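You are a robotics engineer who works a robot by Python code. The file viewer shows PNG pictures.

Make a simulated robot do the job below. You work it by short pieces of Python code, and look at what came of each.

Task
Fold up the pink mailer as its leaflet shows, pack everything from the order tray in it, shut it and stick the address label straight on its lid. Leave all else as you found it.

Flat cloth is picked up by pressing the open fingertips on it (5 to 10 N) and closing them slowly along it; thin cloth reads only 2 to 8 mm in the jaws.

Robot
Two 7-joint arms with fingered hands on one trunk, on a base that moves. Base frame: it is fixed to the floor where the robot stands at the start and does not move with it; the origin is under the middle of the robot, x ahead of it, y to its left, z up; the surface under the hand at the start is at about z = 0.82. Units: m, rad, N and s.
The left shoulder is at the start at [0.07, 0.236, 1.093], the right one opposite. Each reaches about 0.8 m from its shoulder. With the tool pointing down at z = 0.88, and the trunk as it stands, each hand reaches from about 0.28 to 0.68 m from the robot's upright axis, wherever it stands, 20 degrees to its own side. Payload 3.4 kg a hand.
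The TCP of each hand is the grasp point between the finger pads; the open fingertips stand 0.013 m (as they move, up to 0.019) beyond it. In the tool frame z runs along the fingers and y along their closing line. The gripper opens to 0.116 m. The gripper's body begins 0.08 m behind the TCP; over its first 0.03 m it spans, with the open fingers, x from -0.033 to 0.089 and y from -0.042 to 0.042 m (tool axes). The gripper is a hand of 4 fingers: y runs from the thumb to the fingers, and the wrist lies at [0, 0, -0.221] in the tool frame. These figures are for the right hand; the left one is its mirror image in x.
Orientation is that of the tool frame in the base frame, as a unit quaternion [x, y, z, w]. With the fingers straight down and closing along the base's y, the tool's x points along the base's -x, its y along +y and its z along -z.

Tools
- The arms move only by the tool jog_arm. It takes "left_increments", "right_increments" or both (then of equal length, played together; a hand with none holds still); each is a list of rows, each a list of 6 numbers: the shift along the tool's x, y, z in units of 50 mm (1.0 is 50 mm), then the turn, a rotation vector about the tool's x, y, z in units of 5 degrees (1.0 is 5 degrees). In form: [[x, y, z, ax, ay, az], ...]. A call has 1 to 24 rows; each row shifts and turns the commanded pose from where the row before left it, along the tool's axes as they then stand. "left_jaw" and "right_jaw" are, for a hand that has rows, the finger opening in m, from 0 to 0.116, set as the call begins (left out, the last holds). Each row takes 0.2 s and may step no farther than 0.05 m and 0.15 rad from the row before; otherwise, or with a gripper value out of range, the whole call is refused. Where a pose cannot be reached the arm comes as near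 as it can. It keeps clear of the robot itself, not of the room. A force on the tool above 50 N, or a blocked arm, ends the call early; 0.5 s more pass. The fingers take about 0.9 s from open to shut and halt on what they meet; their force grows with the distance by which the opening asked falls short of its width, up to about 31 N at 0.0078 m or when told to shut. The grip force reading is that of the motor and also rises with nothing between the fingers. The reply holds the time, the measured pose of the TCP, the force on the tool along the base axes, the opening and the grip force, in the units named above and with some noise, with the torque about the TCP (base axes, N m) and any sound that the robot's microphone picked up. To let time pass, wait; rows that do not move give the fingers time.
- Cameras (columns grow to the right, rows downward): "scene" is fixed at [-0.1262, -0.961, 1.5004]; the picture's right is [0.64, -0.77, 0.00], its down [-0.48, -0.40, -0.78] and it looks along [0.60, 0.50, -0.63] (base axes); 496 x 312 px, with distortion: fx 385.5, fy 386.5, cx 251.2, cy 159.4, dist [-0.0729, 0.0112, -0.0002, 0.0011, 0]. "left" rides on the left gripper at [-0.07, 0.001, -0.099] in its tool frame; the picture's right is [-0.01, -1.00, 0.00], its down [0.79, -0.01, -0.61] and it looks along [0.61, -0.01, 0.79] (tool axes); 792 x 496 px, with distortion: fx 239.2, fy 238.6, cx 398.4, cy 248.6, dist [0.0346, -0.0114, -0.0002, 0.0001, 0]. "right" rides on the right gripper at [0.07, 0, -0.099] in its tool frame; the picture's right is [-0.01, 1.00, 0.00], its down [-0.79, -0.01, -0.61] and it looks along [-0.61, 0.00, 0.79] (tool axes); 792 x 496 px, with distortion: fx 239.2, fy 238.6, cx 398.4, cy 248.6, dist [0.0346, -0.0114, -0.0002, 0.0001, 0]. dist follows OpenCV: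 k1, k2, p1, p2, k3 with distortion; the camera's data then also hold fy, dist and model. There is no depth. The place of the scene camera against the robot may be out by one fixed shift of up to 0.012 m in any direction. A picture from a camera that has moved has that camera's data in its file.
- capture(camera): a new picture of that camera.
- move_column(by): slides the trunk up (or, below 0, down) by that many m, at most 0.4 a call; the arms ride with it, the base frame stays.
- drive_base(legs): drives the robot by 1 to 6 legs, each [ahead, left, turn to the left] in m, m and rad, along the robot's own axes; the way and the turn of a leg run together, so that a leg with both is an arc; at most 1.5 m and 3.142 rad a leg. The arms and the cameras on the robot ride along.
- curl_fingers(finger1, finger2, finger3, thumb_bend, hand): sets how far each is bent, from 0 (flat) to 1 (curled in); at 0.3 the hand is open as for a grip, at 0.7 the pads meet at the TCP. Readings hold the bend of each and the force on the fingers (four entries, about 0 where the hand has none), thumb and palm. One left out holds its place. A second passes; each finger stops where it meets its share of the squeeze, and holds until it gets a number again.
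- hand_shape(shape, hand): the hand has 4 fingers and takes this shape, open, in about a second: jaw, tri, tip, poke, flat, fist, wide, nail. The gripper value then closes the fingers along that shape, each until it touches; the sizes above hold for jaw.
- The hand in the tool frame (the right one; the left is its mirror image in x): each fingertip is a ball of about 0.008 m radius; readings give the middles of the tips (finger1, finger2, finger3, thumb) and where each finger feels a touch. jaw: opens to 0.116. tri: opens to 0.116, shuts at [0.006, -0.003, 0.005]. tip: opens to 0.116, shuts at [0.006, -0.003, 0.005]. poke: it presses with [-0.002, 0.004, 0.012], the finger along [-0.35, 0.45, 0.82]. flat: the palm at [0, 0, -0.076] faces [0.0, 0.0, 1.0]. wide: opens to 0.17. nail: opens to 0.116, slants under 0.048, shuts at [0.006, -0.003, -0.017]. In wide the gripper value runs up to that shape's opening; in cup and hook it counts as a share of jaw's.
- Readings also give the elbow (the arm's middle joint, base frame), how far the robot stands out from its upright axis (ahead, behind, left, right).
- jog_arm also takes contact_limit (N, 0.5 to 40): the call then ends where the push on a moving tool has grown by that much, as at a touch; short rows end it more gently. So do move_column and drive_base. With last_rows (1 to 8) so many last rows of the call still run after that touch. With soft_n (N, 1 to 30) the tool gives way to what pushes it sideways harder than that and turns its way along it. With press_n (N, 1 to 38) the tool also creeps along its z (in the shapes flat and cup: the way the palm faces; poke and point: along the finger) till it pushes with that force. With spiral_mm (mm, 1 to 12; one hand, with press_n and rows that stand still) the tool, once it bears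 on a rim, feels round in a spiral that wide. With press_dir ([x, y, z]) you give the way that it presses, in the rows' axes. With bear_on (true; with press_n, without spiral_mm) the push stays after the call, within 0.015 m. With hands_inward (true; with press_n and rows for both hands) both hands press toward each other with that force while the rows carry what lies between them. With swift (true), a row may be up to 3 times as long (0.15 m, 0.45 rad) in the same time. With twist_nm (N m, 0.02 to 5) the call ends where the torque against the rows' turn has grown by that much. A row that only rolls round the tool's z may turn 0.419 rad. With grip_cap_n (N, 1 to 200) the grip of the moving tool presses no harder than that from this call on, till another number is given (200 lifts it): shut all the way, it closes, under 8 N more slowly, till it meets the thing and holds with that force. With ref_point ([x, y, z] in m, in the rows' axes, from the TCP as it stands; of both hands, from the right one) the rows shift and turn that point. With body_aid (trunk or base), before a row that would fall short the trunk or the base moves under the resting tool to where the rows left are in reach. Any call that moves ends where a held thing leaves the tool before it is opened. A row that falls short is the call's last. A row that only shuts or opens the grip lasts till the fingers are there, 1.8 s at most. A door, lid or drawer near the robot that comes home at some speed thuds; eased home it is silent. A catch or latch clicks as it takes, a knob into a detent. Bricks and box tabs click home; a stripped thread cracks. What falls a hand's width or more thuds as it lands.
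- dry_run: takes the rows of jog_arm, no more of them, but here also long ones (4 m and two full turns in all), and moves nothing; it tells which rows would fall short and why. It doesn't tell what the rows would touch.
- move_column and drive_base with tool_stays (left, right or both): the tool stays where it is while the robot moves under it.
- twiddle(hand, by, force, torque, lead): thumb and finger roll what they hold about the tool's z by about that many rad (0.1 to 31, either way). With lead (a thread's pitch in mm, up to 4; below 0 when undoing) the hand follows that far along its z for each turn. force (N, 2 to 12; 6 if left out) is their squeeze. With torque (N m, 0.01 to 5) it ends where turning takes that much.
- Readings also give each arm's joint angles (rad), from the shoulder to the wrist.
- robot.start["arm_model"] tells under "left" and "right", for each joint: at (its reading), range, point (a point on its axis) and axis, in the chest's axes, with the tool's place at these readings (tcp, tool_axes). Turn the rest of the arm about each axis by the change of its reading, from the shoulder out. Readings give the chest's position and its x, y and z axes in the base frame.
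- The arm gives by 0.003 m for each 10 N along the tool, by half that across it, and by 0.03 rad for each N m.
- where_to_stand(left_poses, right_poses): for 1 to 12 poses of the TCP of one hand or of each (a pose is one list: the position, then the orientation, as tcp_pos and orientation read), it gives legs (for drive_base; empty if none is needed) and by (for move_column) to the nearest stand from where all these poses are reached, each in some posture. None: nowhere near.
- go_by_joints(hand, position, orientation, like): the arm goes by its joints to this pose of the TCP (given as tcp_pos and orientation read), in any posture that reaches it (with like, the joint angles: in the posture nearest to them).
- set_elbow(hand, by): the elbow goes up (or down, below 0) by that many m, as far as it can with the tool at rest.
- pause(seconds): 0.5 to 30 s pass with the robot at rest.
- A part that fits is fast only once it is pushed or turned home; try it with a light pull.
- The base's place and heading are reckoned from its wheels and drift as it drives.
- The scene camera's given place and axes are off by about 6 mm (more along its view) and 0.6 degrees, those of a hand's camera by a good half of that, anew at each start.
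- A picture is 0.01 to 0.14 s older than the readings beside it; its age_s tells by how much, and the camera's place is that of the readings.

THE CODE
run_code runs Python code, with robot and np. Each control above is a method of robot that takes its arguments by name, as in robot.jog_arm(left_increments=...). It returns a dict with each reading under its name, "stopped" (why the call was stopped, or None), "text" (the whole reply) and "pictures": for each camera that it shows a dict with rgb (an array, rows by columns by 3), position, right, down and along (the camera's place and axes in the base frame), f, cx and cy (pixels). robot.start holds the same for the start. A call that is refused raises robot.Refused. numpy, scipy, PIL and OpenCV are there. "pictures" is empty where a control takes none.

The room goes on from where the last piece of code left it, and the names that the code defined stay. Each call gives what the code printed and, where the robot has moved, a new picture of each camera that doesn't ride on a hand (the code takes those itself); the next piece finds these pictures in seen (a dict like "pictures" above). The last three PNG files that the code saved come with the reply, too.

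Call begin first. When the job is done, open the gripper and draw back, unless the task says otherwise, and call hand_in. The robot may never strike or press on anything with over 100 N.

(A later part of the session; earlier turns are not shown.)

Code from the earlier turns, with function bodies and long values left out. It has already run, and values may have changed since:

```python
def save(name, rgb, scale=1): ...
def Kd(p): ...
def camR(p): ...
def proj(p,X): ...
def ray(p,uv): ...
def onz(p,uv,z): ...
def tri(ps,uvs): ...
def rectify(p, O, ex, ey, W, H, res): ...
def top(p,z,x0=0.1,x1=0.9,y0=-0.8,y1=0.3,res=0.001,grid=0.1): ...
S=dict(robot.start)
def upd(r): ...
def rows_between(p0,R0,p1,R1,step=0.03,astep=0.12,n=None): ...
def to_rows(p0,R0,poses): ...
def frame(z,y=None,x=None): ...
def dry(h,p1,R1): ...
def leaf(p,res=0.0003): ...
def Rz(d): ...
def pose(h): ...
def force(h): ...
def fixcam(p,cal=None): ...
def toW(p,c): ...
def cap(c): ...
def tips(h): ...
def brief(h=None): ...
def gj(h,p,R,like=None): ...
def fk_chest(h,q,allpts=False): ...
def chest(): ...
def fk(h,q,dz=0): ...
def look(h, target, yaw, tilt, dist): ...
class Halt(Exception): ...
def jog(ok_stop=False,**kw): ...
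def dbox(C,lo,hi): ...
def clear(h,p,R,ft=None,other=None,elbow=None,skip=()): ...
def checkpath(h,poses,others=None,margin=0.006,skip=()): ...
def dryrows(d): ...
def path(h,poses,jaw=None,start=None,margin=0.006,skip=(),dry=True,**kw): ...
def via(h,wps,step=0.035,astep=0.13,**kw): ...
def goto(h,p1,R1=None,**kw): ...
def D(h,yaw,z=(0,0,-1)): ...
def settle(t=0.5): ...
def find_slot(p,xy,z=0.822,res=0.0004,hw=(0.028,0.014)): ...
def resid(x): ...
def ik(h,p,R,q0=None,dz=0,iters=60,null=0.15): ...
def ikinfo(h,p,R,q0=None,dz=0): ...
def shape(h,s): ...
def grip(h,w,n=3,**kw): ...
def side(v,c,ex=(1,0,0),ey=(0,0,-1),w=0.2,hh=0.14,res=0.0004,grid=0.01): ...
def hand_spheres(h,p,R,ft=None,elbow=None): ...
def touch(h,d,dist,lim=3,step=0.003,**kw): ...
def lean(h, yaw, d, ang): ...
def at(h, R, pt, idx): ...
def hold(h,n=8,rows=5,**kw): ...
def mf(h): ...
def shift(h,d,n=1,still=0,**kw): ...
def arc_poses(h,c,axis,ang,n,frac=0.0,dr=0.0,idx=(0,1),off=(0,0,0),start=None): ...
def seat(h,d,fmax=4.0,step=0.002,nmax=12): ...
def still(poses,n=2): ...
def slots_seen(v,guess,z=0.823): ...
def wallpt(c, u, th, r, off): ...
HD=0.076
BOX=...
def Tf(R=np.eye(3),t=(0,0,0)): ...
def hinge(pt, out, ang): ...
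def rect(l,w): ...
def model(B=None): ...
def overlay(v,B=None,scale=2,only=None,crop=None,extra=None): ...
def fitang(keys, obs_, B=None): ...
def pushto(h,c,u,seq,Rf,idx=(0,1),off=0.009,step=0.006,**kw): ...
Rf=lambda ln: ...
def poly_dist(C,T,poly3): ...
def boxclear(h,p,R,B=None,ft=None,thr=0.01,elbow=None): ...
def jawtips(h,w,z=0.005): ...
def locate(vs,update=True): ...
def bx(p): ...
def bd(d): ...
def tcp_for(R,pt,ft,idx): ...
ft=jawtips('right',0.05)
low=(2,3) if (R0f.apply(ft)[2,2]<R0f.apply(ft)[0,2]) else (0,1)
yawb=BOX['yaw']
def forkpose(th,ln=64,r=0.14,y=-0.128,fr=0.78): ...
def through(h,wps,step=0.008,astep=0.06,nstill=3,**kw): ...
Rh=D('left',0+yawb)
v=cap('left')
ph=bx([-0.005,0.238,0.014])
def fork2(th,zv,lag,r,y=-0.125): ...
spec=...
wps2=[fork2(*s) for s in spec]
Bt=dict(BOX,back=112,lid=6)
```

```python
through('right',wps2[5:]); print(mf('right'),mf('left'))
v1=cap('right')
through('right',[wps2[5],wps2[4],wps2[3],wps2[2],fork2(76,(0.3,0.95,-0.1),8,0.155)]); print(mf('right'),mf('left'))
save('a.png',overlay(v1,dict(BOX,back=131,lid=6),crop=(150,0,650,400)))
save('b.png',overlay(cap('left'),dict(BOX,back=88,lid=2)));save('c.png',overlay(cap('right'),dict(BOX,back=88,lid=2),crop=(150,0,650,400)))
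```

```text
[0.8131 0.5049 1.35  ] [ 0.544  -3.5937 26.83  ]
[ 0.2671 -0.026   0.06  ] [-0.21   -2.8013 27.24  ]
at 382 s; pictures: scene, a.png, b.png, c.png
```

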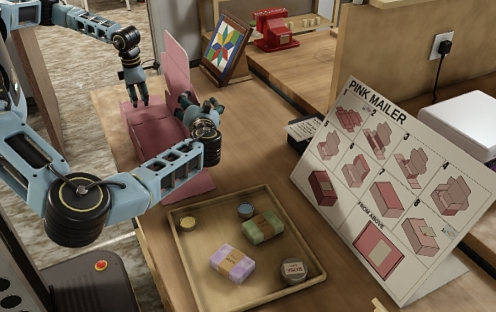

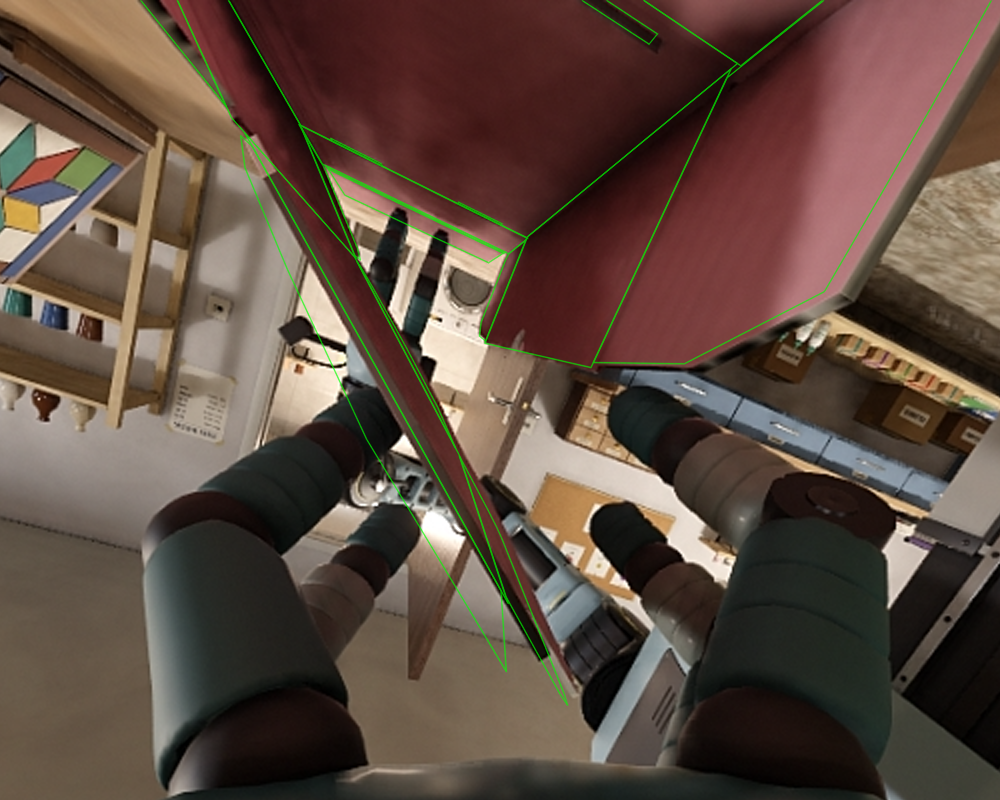

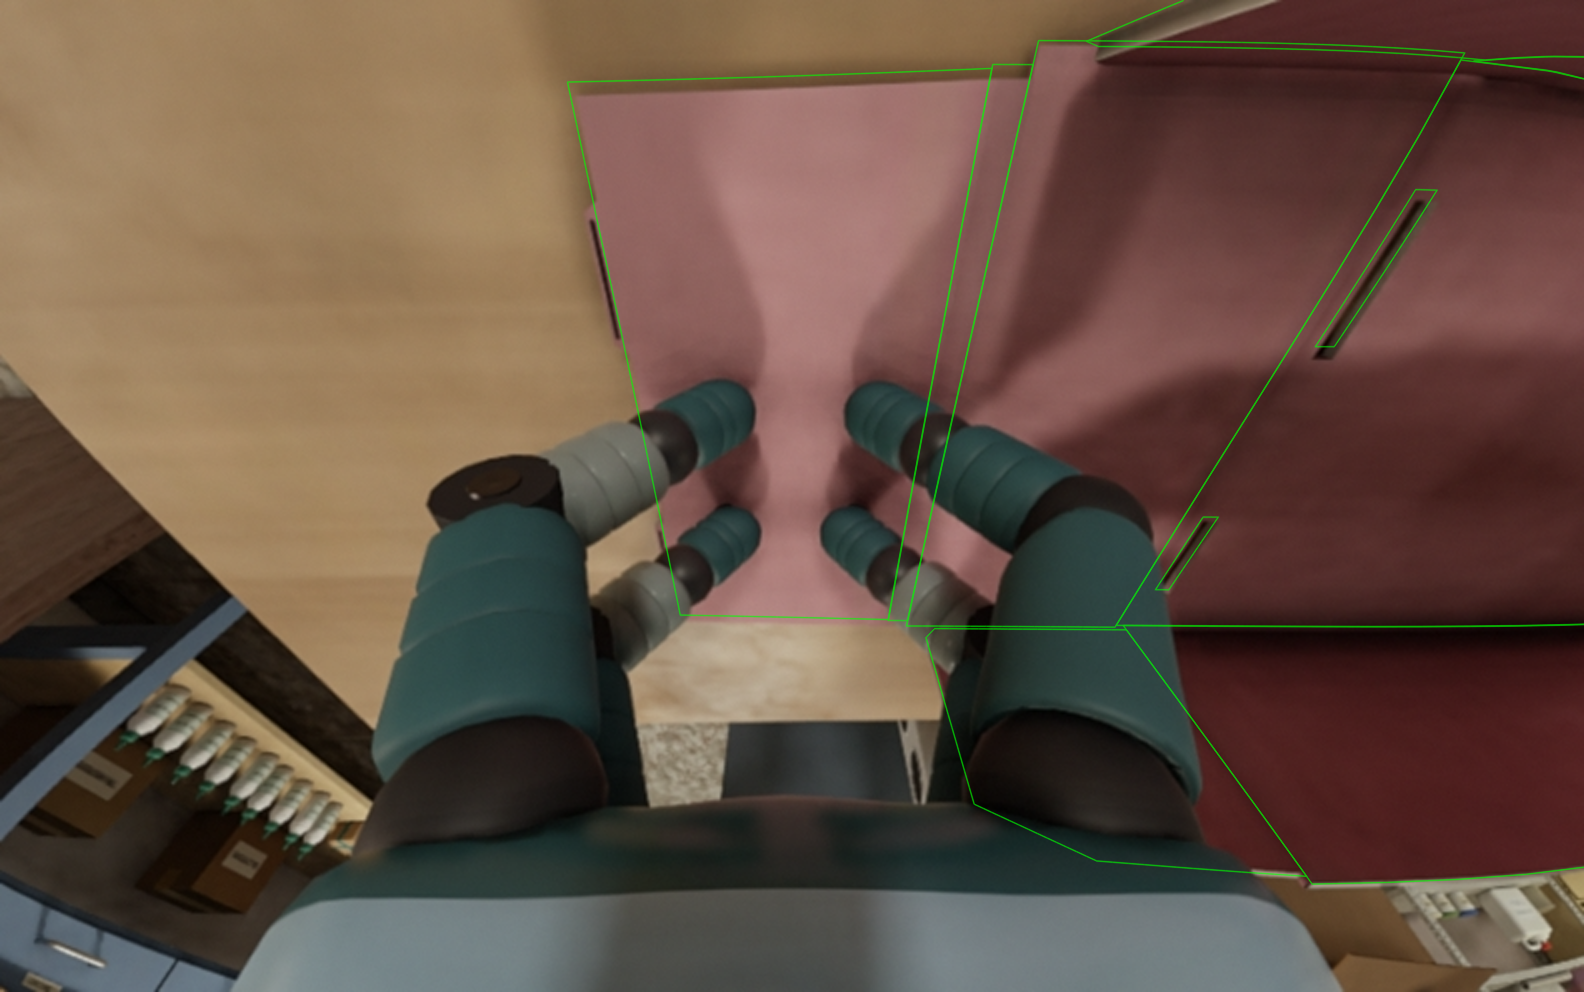

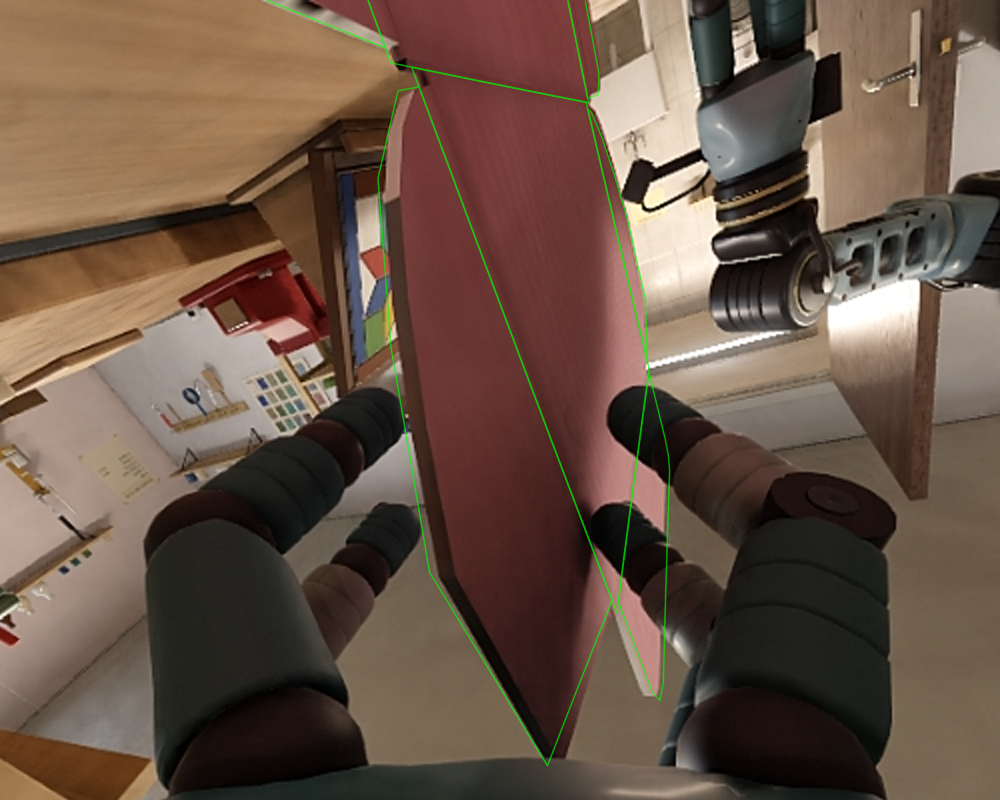

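```python
BOX['back']=88;BOX['lid']=1;BOX['dustR']=3;BOX['x']-=0.001
p,R=fork2(80,(0.3,0.95,-0.1),8,0.155)
through('right',[(p,R),(p+[-0.01,-0.10,0.0],R)],step=0.02,nstill=0)
def earpose(h,y,hh,ln=40,zt=0.005):
    s=1 if h=='left' else -1
    R=lean(h,s*90+BOX['yaw'],bd([0,-s,0]),ln)
    sx=1 if h=='right' else -1
    return bx([0,s*y,hh])-R.apply([sx*0.019,0,zt]),R
def widetips(h,w):
    return jawtips(h,w,z=np.interp(w,[0,0.116,0.14,0.17],[0.005,0.005,-0.002,-0.012]))
def earang(w,y):
    # ear angle with a ball at (w/2+0.008,y)
    dx=HD-(w/2+0.008);dy=y-0.1155;r=np.hypot(dx,dy)
    return np.rad2deg(np.arctan2(dx,dy)+np.arcsin(0.0093/r)),r
seq=[(0.168,0.215,0.052),(0.168,0.178,0.052),(0.13,0.176,0.052),(0.10,0.172,0.052),(0.07,0.160,0.054),(0.045,0.145,0.056),(0.04,0.12,0.056),(0.04,0.088,0.056)]
for w,y,hh in seq:
    f_=widetips('right',w);p,R=earpose('right',y,hh,zt=f_[0,2]);a,r_=earang(w,y);a=max(a,0)
    print(w,y,round(a),round(r_,3),boxclear('right',p,R,dict(BOX,earFR=a,earBR=a),f_,thr=0.012),{k:(round(float(a),3),b_) for k,(a,b_) in clear('right',p,R,f_,other=(bx([-0.005,0.06,0.014]),D('left',90))).items() if a<0.04})
ikinfo('right',*earpose('right',0.2,0.052));ikinfo('right',*earpose('right',0.088,0.052))
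print(boxclear('left',bx([-0.005,0.06,0.014]),D('left',90),ft=jawtips('left',0.02),thr=0.03))
```

```text
0.168 0.215 0 0.101 {'earBR': (0.0112, 'tip')} {}
0.168 0.178 0 0.065 {'dustR': (0.0089, 'f'), 'earBR': (-0.0019, 'f'), 'earFR': (0.0022, 'f')} {}
0.13 0.176 12 0.061 {'dustR': (0.0091, 'f'), 'earBR': (-0.0048, 'tip'), 'earFR': (-0.0017, 'tip')} {}
0.1 0.172 27 0.059 {'dustR': (0.0118, 'f'), 'earBR': (-0.0019, 'tip'), 'earFR': (-0.004, 'tip')} {}
0.07 0.16 46 0.055 {'dustR': (0.0077, 'f'), 'earBR': (-0.0012, 'tip'), 'earFR': (0.0014, 'tip')} {}
0.045 0.145 67 0.054 {'dustR': (0.0116, 'f'), 'earBR': (-0.0007, 'tip'), 'earFR': (0.0009, 'tip')} {}
0.04 0.12 96 0.048 {'earBR': (0.0003, 'tip'), 'earFR': (-0.0001, 'tip')} {}
0.04 0.088 129 0.055 {'earBR': (0.0013, 'tip'), 'earFR': (-0.0012, 'tip')} {}
right err 0.0000 q [ 0.85  1.22 -1.12  1.9  -1.25  1.04  0.46] margin 0.62 j4 elb [ 0.17 -0.48  1.11]
right err 0.0000 q [ 1.01  0.96 -1.3   1.93 -1.47  0.95  0.81] margin 0.58 j4 elb [ 0.23 -0.44  1.09]
{'base': (-0.0002, 'tip'), 'front': (0.0088, 'f'), 'back': (0.0226, 'f'), 'lid': (0.0295, 'f')}
at 384 s; pictures: scene
```

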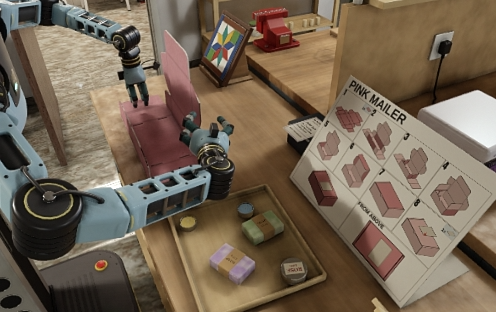

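```python
shift('left',[0,0,0.12],n=5)
via('left',[([0.41,0.17,0.96],D('left',60)),(bx([-0.008,0.06,0.12]),D('left',90+BOX['yaw']))],jaw=0.02)
v=cap('left'); locate([v]); save('a.png',overlay(v))
def holdbase(h,y,x=-0.002,n=20,yaw=None,w=0.02):
    yaw=(90 if h=='left' else -90) if yaw is None else yaw
    R=D(h,yaw+BOX['yaw'])
    via(h,[(bx([x,y,0.11]),R),(bx([x,y,0.026]),R)],jaw=w,step=0.025)
    touch(h,[0,0,-1],0.025,4,0.003); hold(h,n,8); brief(h)
holdbase('left',0.06)
p,R=earpose('right',0.25,0.075)
via('right',[([0.45,-0.26,0.98],R),(p,R)])
shape('right','wide'); grip('right',0.17,4); print(S['right_fingertips'])
f_=np.array(S['right_fingertips'])
through('right',[earpose('right',0.21,0.052,zt=f_[0,2])])
save('b.png',overlay(cap('right')))
```

```text
box [ 0.4315  0.0027 -1.7539] n 3 res mm 0.19
  >> stopped in row 7 (left hand): the force on the tool changed by as much as was asked; the commanded pose now lies on the row's line, as far along as the tool got
left p [0.4308 0.0617 0.8361] z [-0.  0. -1.] y [-1.    0.03  0.  ] F [-0.6 -0.3 18.1] w 0.0216 ff [4.9, 4.1, 1.4, 0.0, 7.4, 0.0] J [ 1.23  0.49 -1.56  1.73 -1.89  1.48  1.23] elb [0.31 0.34 1.1 ]
[[0.0196, 0.0944, -0.0134], [-0.0193, 0.0944, -0.0138], [-0.0189, -0.0932, -0.0133], [0.0193, -0.0943, -0.0135]]
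at 403 s; pictures: scene, a.png, b.png
```

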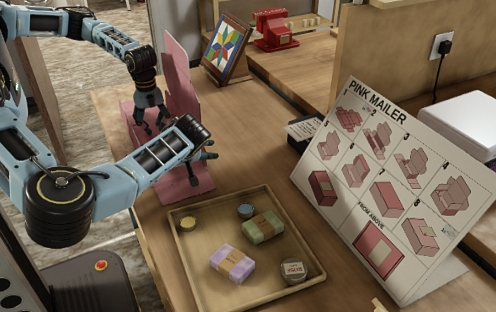

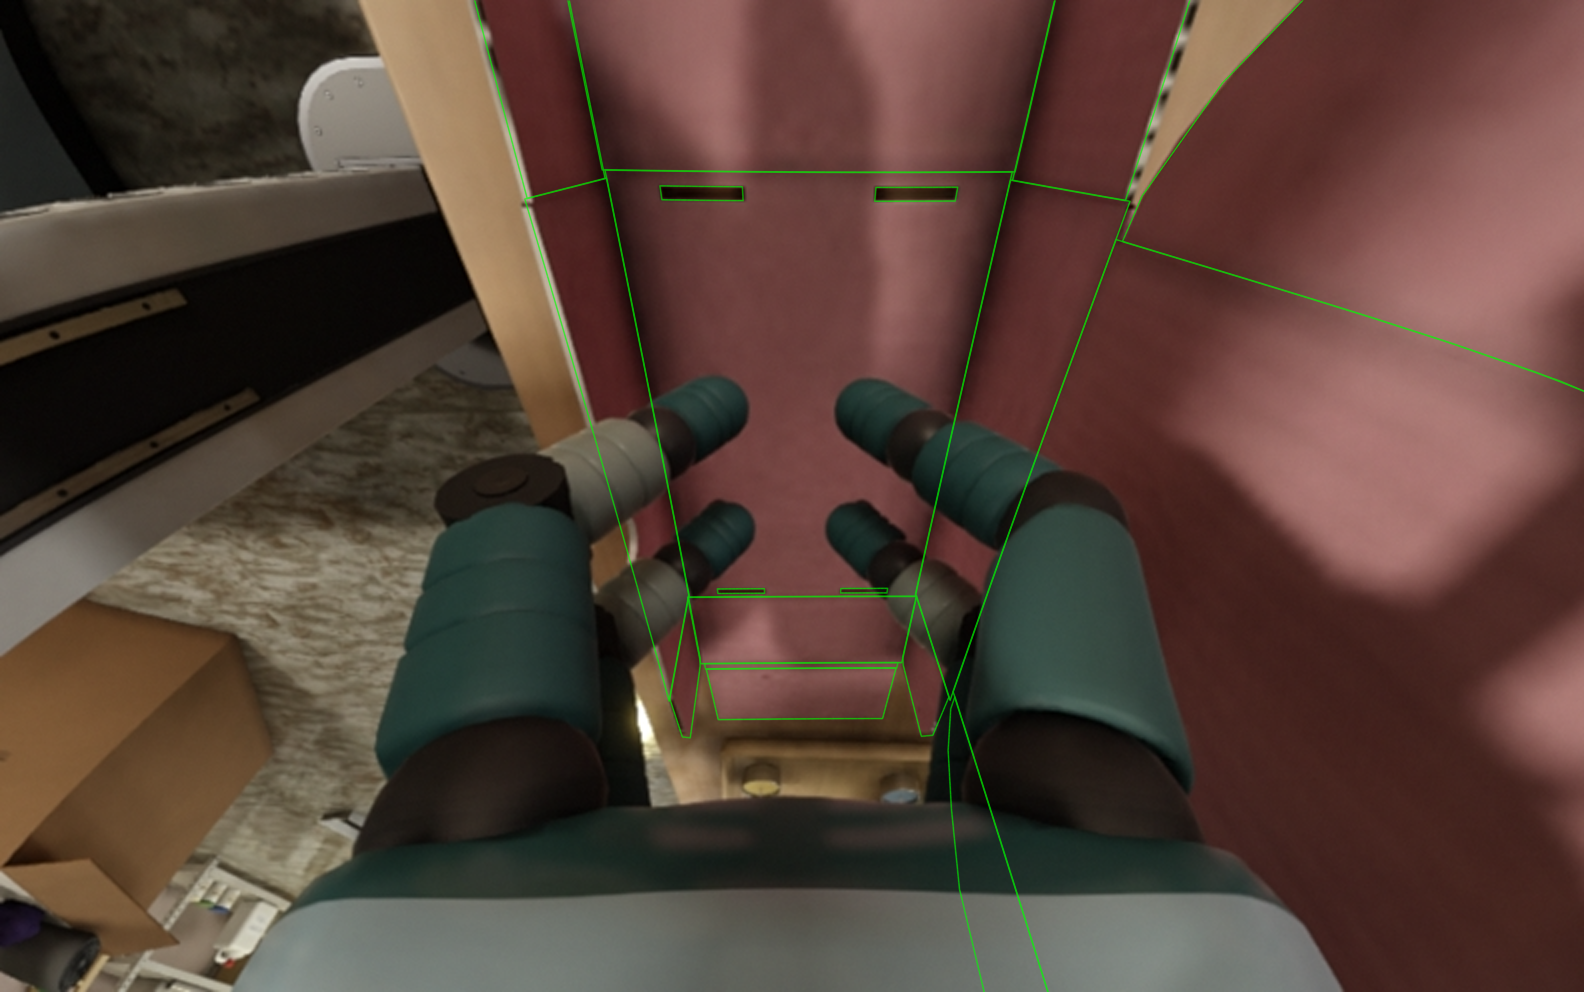

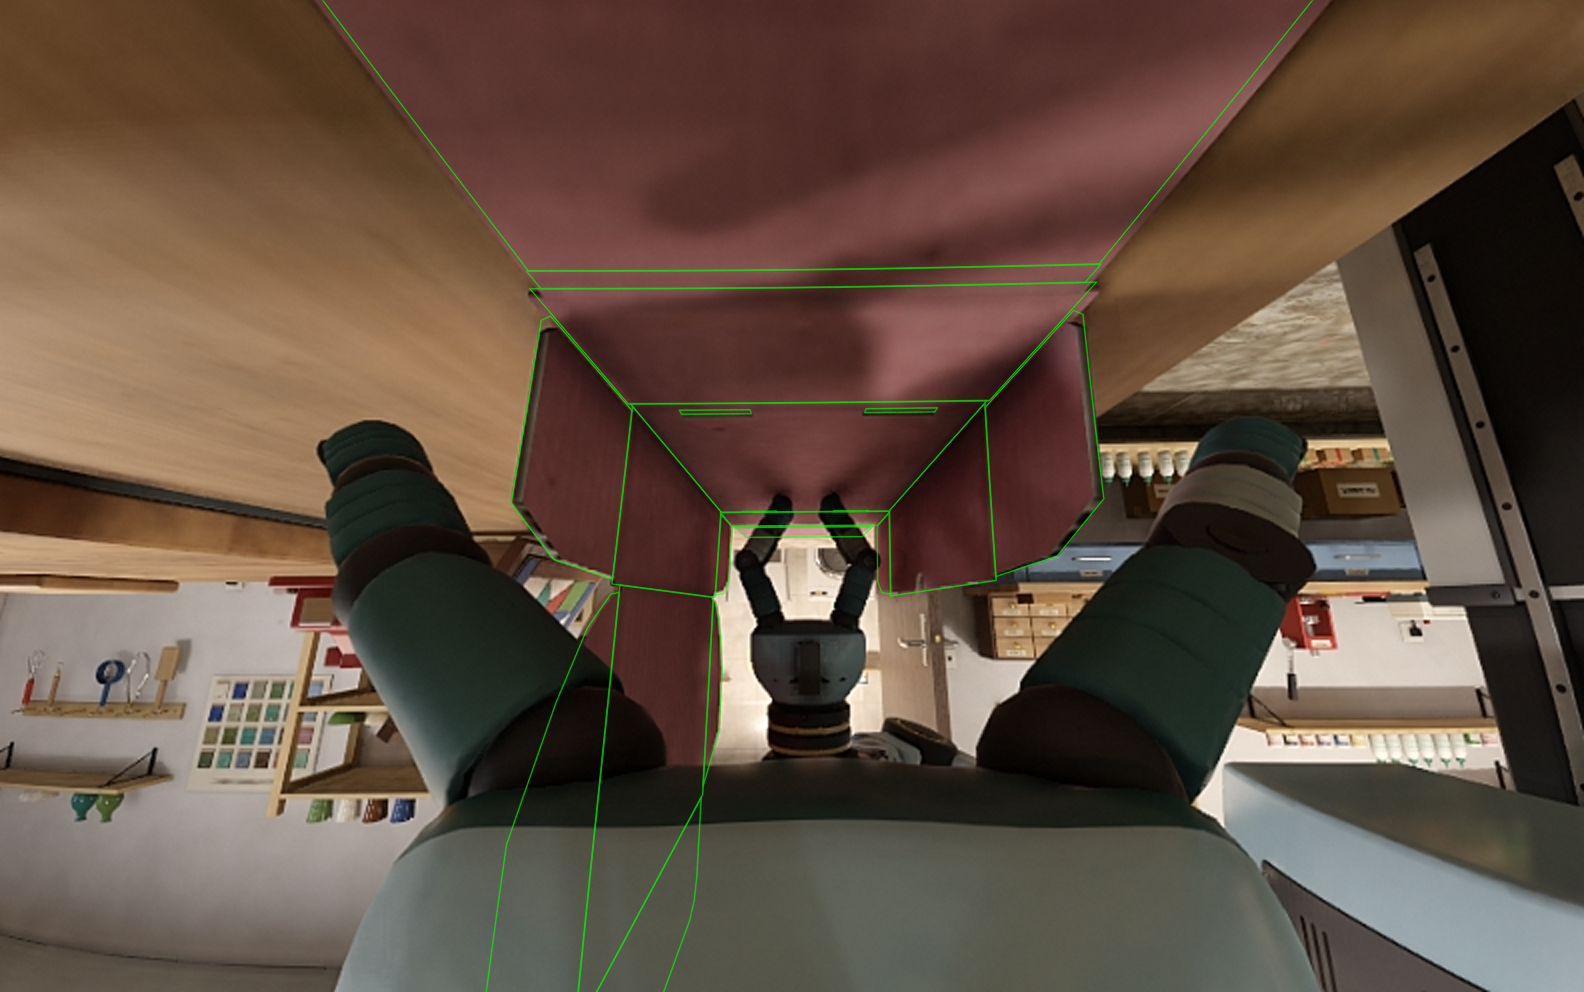

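```python
def eargo(h,w,y,hh):
    f_=widetips(h,w)
    if abs(S[h+'_grip_width']-w)>0.003: grip(h,w,3)
    f_=np.array(S[h+'_fingertips'])
    through(h,[earpose(h,y,hh,zt=f_[:,2].mean())],step=0.006)
    print(w,y,round(earang(w,y)[0]),mf(h).round(1),S[h+'_grip_width'],S[h+'_finger forces'][:5],np.array(S[h+'_fingertips'])[:,1])
ims=[]
for w,y,hh in [(0.17,0.178,0.052),(0.15,0.177,0.052),(0.13,0.176,0.052),(0.10,0.170,0.052),(0.07,0.158,0.054),(0.045,0.143,0.056),(0.04,0.12,0.056)]:
    eargo('right',w,y,hh); a=max(earang(w,y)[0],0)
    ims.append(overlay(cap('right'),dict(BOX,earFR=a,earBR=a),scale=1,crop=(140,50,660,400)))
save('a.png',np.vstack([np.hstack(ims[1:4]),np.hstack(ims[4:7])]))
```

```text
0.17 0.178 -7 [ 0.2 -0.8  0.4] 0.1699 [0.1, 0.0, 0.0, 0.0, 0.7] [ 0.094   0.0944 -0.0932 -0.0957]
0.15 0.177 2 [-0.5 -0.2  0. ] 0.1498 [0.1, 0.0, 0.1, 0.1, 0.0] [ 0.0807  0.0805 -0.0811 -0.0815]
  >> stopped in row 3 (right hand): the held thing left the tool; the commanded pose is now the measured one
Traceback (most recent call last):
  File "code53", line 10, in <module>
    eargo('right',w,y,hh); a=max(earang(w,y)[0],0)
    ~~~~~^^^^^^^^^^^^^^^^
  File "code53", line 4, in eargo
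    if abs(S[h+'_grip_width']-w)>0.003: grip(h,w,3)
                                        ~~~~^^^^^^^
  File "code21", line 3, in grip
    def grip(h,w,n=3,**kw): return jog(**{h+'_increments':[[0]*6]*n,h+'_jaw':w},**kw)
                                   ~~~^^^^^^^^^^^^^^^^^^^^^^^^^^^^^^^^^^^^^^^^^^^^^^^
  File "code11", line 12, in jog
    if r['stopped'] and not ok_stop: raise Halt(r['stopped'])
                                     ^^^^^^^^^^^^^^^^^^^^^^^^
Halt: stopped in row 3 (right hand): the held thing left the tool; the commanded pose is now the measured one
at 411 s; pictures: scene
```

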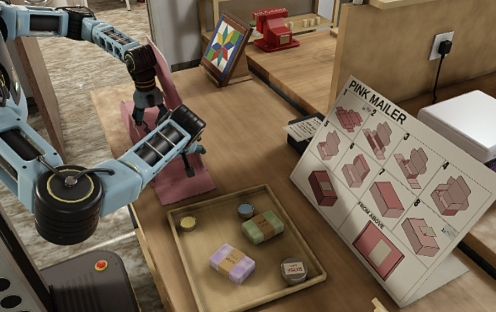

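```python
brief(); print(S['right_fingertips'],S['right_touch'],S['right_bend'])
save('a.png',overlay(cap('right')));save('b.png',overlay(cap('left')))
```

```text
left p [0.4299 0.0625 0.8368] z [ 0. -0. -1.] y [-1.    0.03 -0.  ] F [ 0.8  0.6 19.5] w 0.0199 ff [3.0, 6.1, 2.6, 0.0, 8.2, 0.1] J [ 1.23  0.5  -1.56  1.74 -1.89  1.47  1.23] elb [0.31 0.34 1.1 ]
right p [ 0.428  -0.1564  0.8817] z [ 0.02  0.64 -0.76] y [-1.    0.03 -0.01] F [-0.2 -0.2  1.3] w 0.1301 ff [0.6, 0.0, 0.0, 0.0, 0.3, 0.0] J [ 0.78  1.14 -1.06  1.92 -1.35  1.03  0.54] elb [ 0.18 -0.47  1.09]
[[0.019, 0.0744, -0.0003], [-0.0186, 0.0726, -0.0001], [-0.0193, -0.0729, 0.0008], [0.0195, -0.0741, 0.0004]] [[0.0196, 0.0618, -0.0134], None, None, None] [0.22, 0.22, 0.23, 0.31]
at 411 s; pictures: a.png, b.png
```

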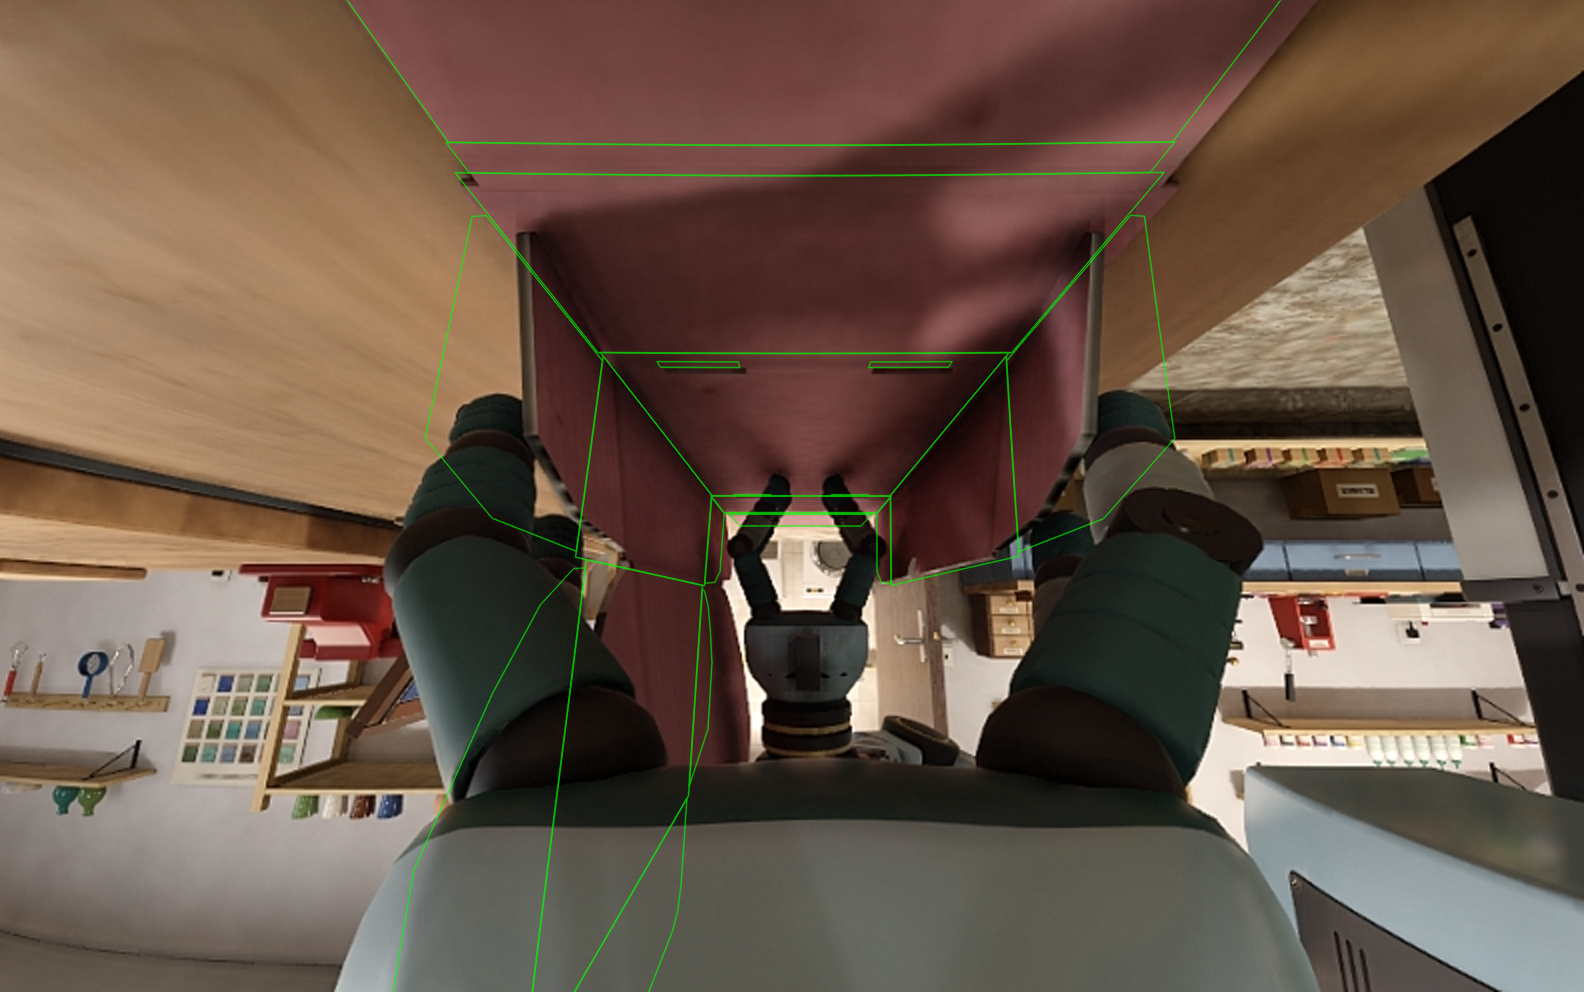

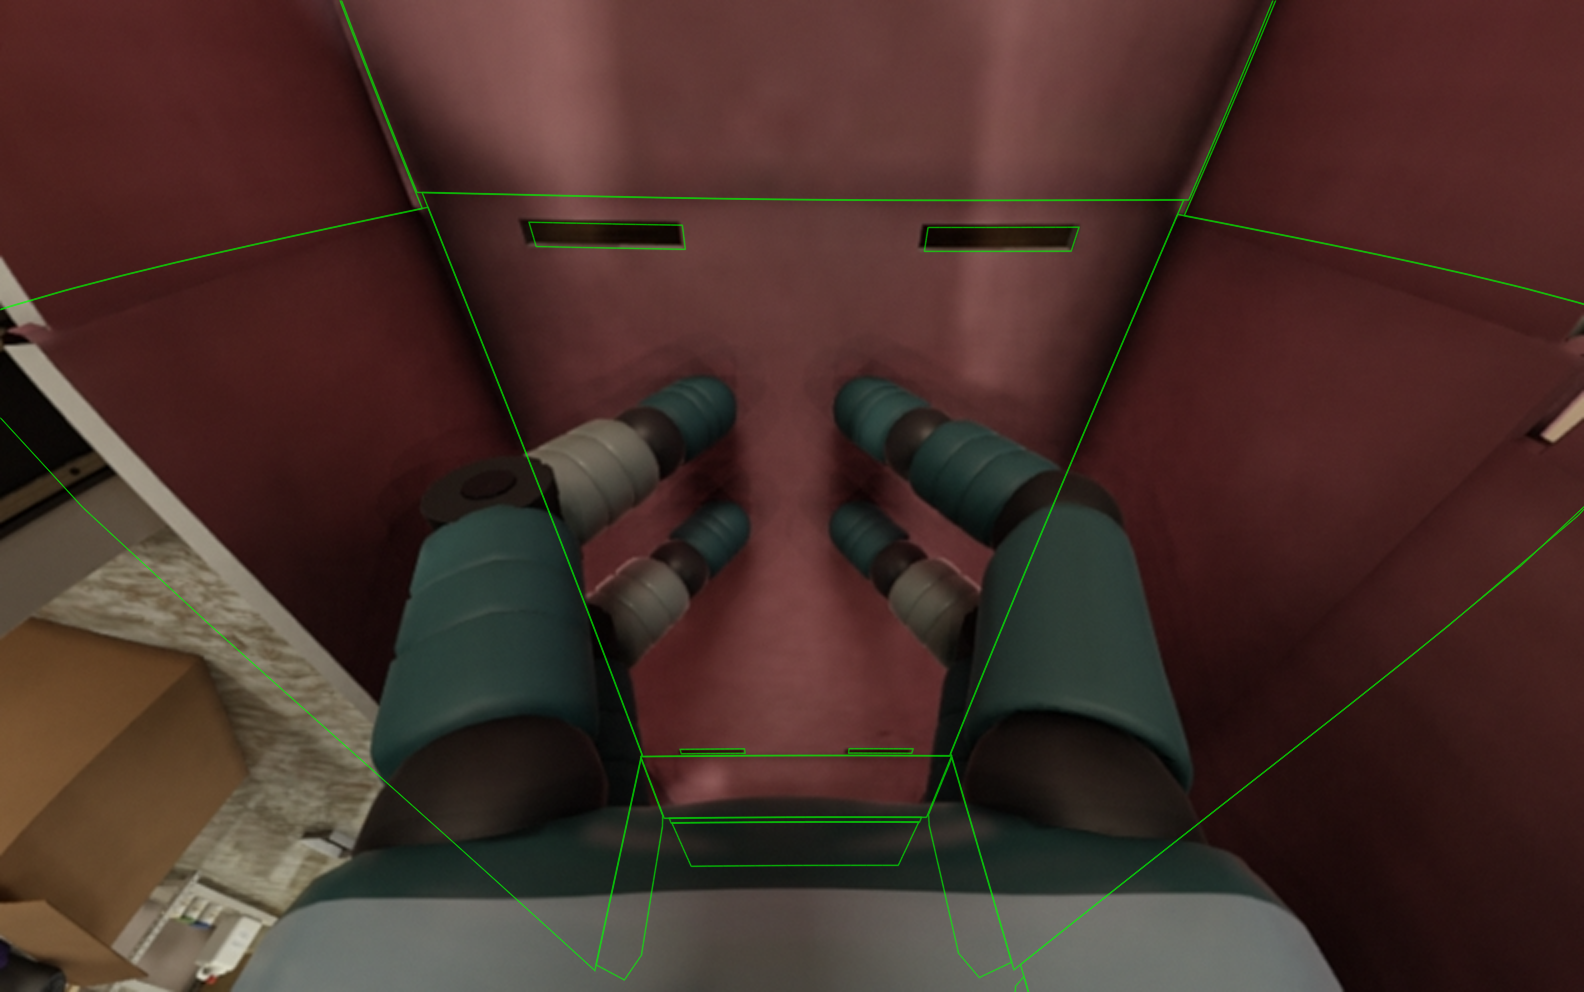

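```python
def eargo(h,w,y,hh):
    if abs(S[h+'_grip_width']-w)>0.003:
        for k in range(3):
            r=grip(h,w,3,ok_stop=True)
            if not r['stopped']: break
            if 'held thing' not in r['stopped']: raise Halt(r['stopped'])
    f_=np.array(S[h+'_fingertips'])
    for k in range(3):
        r=through(h,[earpose(h,y,hh,zt=f_[:,2].mean())],step=0.006,ok_stop=True)
        if not r['stopped']: break
        if 'held thing' not in r['stopped']: raise Halt(r['stopped'])
    print(w,y,round(earang(w,y)[0]),mf(h).round(1),S[h+'_grip_width'],S[h+'_finger forces'][:5],np.array(S[h+'_fingertips'])[:,1])
ims=[]
for w,y,hh in [(0.13,0.178,0.046),(0.115,0.176,0.046),(0.10,0.172,0.046),(0.085,0.167,0.047)]:
    eargo('right',w,y,hh); a=max(earang(w,y)[0],0)
    ims.append(overlay(cap('right'),dict(BOX,earFR=a,earBR=a),scale=1,crop=(140,50,660,400)))
save('a.png',np.vstack([np.hstack(ims[0:2]),np.hstack(ims[2:4])]),1.5)
```

```text
0.13 0.178 11 [-0.1 -0.4  1. ] 0.1278 [0.5, 0.1, 0.0, 0.0, 0.7] [ 0.0744  0.0726 -0.0729 -0.0727]
  >> stopped in row 3 (right hand): the held thing left the tool; the commanded pose is now the measured one
0.115 0.176 19 [-1.5 -0.4 -0.4] 0.1152 [0.5, 1.4, 0.4, 0.0, 0.4] [ 0.0646  0.0657 -0.0658 -0.0645]
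  >> stopped in row 1 (right hand): the held thing left the tool; the commanded pose is now the measured one
0.1 0.172 27 [ 0.6 -5.8  3.7] 0.0995 [0.0, 4.5, 3.5, 0.0, 0.0] [ 0.0582  0.0581 -0.058  -0.0574]
0.085 0.167 36 [ -1.6 -12.9   6.1] 0.0907 [2.2, 5.7, 4.3, 0.0, 1.1] [ 0.0472  0.0552 -0.0555 -0.05  ]
at 423 s; pictures: scene, a.png
```

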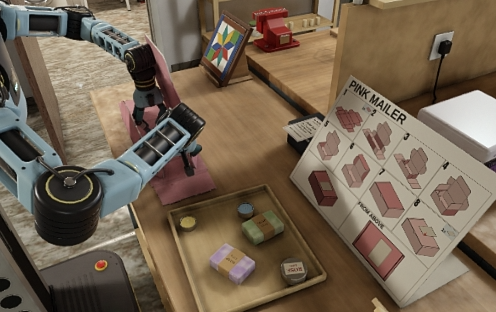

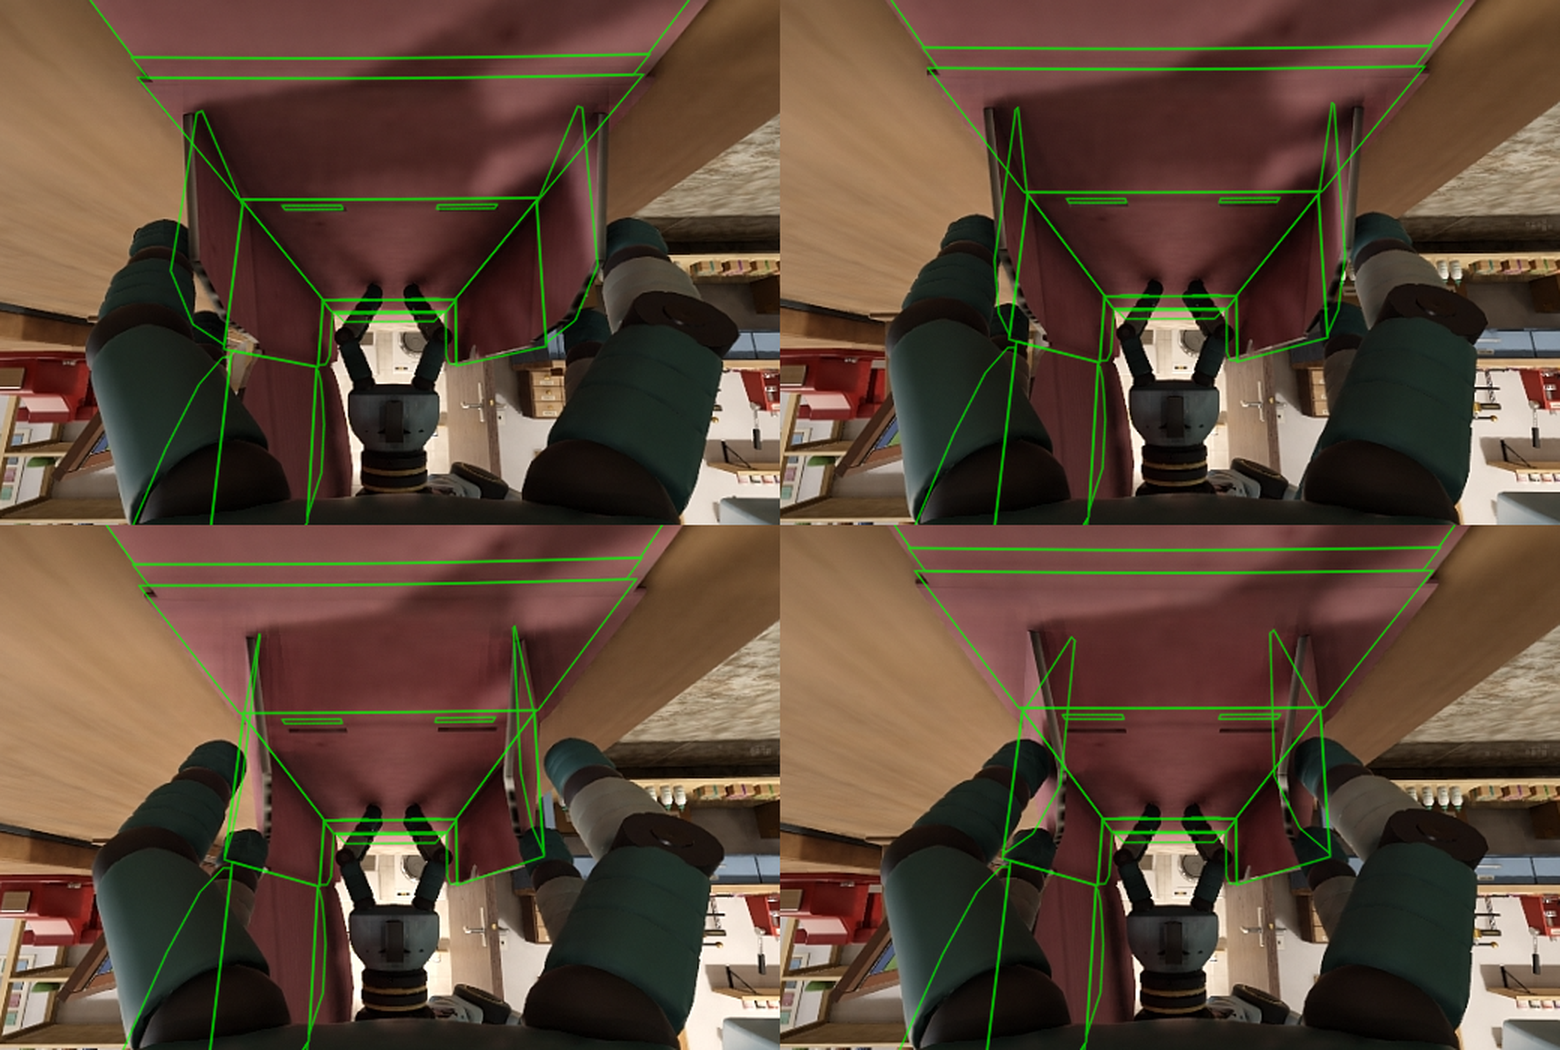

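```python
EL=52
def eargo(h,w,y,hh,ln=None):
    ln=ln or EL
    if abs(S[h+'_grip_width']-w)>0.003:
        for k in range(3):
            r=grip(h,w,3,ok_stop=True)
            if not r['stopped']: break
            if 'held thing' not in r['stopped']: raise Halt(r['stopped'])
    f_=np.array(S[h+'_fingertips'])
    for k in range(3):
        r=through(h,[earpose(h,y,hh,ln,zt=f_[:,2].mean())],step=0.006,ok_stop=True)
        if not r['stopped']: break
        if 'held thing' not in r['stopped']: raise Halt(r['stopped'])
    print(w,y,round(earang(w,y)[0]),mf(h).round(1),S[h+'_grip_width'],S[h+'_finger forces'][:5],np.array(S[h+'_fingertips'])[:,1])
    if np.linalg.norm(mf(h))>9: raise Halt('force')
shift('right',[0,-0.008,0.008],n=2,still=2,ok_stop=True); print(mf('right'))
print(boxclear('right',*earpose('right',0.168,0.054,EL),dict(BOX,earFR=30,earBR=30,back=96,front=96),jawtips('right',0.09),thr=0.015))
eargo('right',S['right_grip_width'],0.168,0.054)
v=cap('right'); a=30
vl=cap('left'); locate([vl])
save('a.png',overlay(v,dict(BOX,earFR=a,earBR=a,back=95,front=95)))
```

```text
[-0.5666 -0.1425  1.1   ]
{'dustR': (0.0059, 'f'), 'earBR': (0.0021, 'tip'), 'earFR': (0.0021, 'tip')}
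0.0839 0.168 36 [ 1.6 -1.6 -0.5] 0.079 [0.7, 0.0, 0.0, 0.0, 2.8] [ 0.0457  0.0465 -0.0467 -0.0477]
box [ 0.4301  0.0031 -1.7319] n 3 res mm 0.29
at 427 s; pictures: scene, a.png
```

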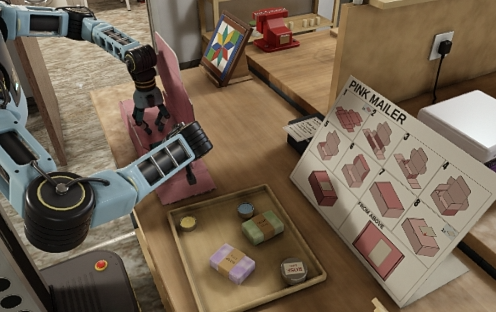

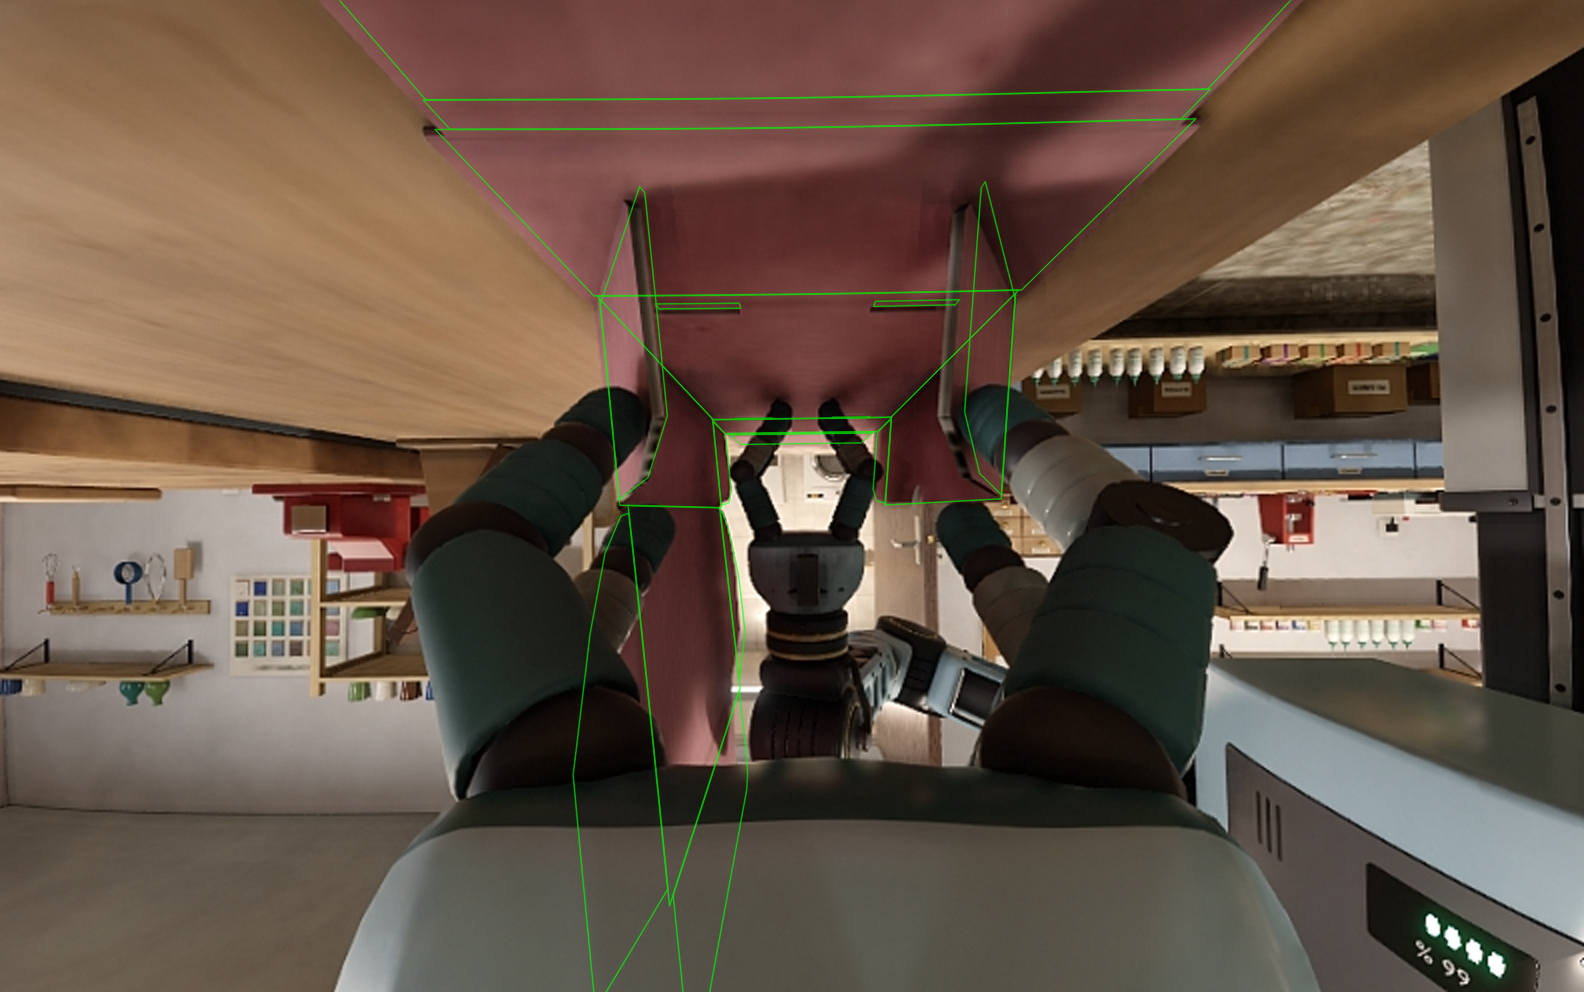

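```python
ims=[]
for w,y,hh in [(0.06,0.156,0.054),(0.042,0.142,0.055),(0.036,0.122,0.056),(0.036,0.105,0.056),(0.036,0.090,0.056),(0.036,0.15,0.056)]:
    eargo('right',w,y,hh); a=max(earang(w,y)[0],0)
    if y==0.15: a=85
    ims.append(overlay(cap('right'),dict(BOX,earFR=a,earBR=a,back=91,front=92),scale=1,crop=(140,0,660,400)))
save('a.png',np.vstack([np.hstack(ims[0:3]),np.hstack(ims[3:6])]))
```

```text
0.06 0.156 53 [ 0.  -2.4  0. ] 0.0575 [1.1, 0.0, 0.0, 0.0, 0.9] [ 0.0363  0.038  -0.0382 -0.0356]
0.042 0.142 71 [-0.1 -1.9  0.4] 0.04 [0.9, 0.0, 0.0, 0.0, 1.1] [ 0.0266  0.0282 -0.0275 -0.0284]
0.036 0.122 93 [-0.2 -1.8 -1. ] 0.036 [0.7, 0.0, 0.0, 0.0, 0.8] [ 0.0238  0.0246 -0.025  -0.025 ]
0.036 0.105 112 [ 0.3 -2.  -0. ] 0.0362 [0.7, 0.0, 0.0, 0.1, 0.9] [ 0.0238  0.0246 -0.025  -0.025 ]
0.036 0.09 127 [-0.2 -1.7  0.1] 0.036 [0.7, 0.0, 0.0, 0.1, 0.8] [ 0.0238  0.0246 -0.025  -0.025 ]
  >> stopped in row 10 (right hand): the held thing left the tool; the commanded pose is now the measured one
0.036 0.15 64 [ 0.   0.1 -0.2] 0.0346 [0.1, 0.0, 0.0, 0.0, 0.1] [ 0.0267  0.0258 -0.0261 -0.0259]
at 444 s; pictures: scene, a.png
```

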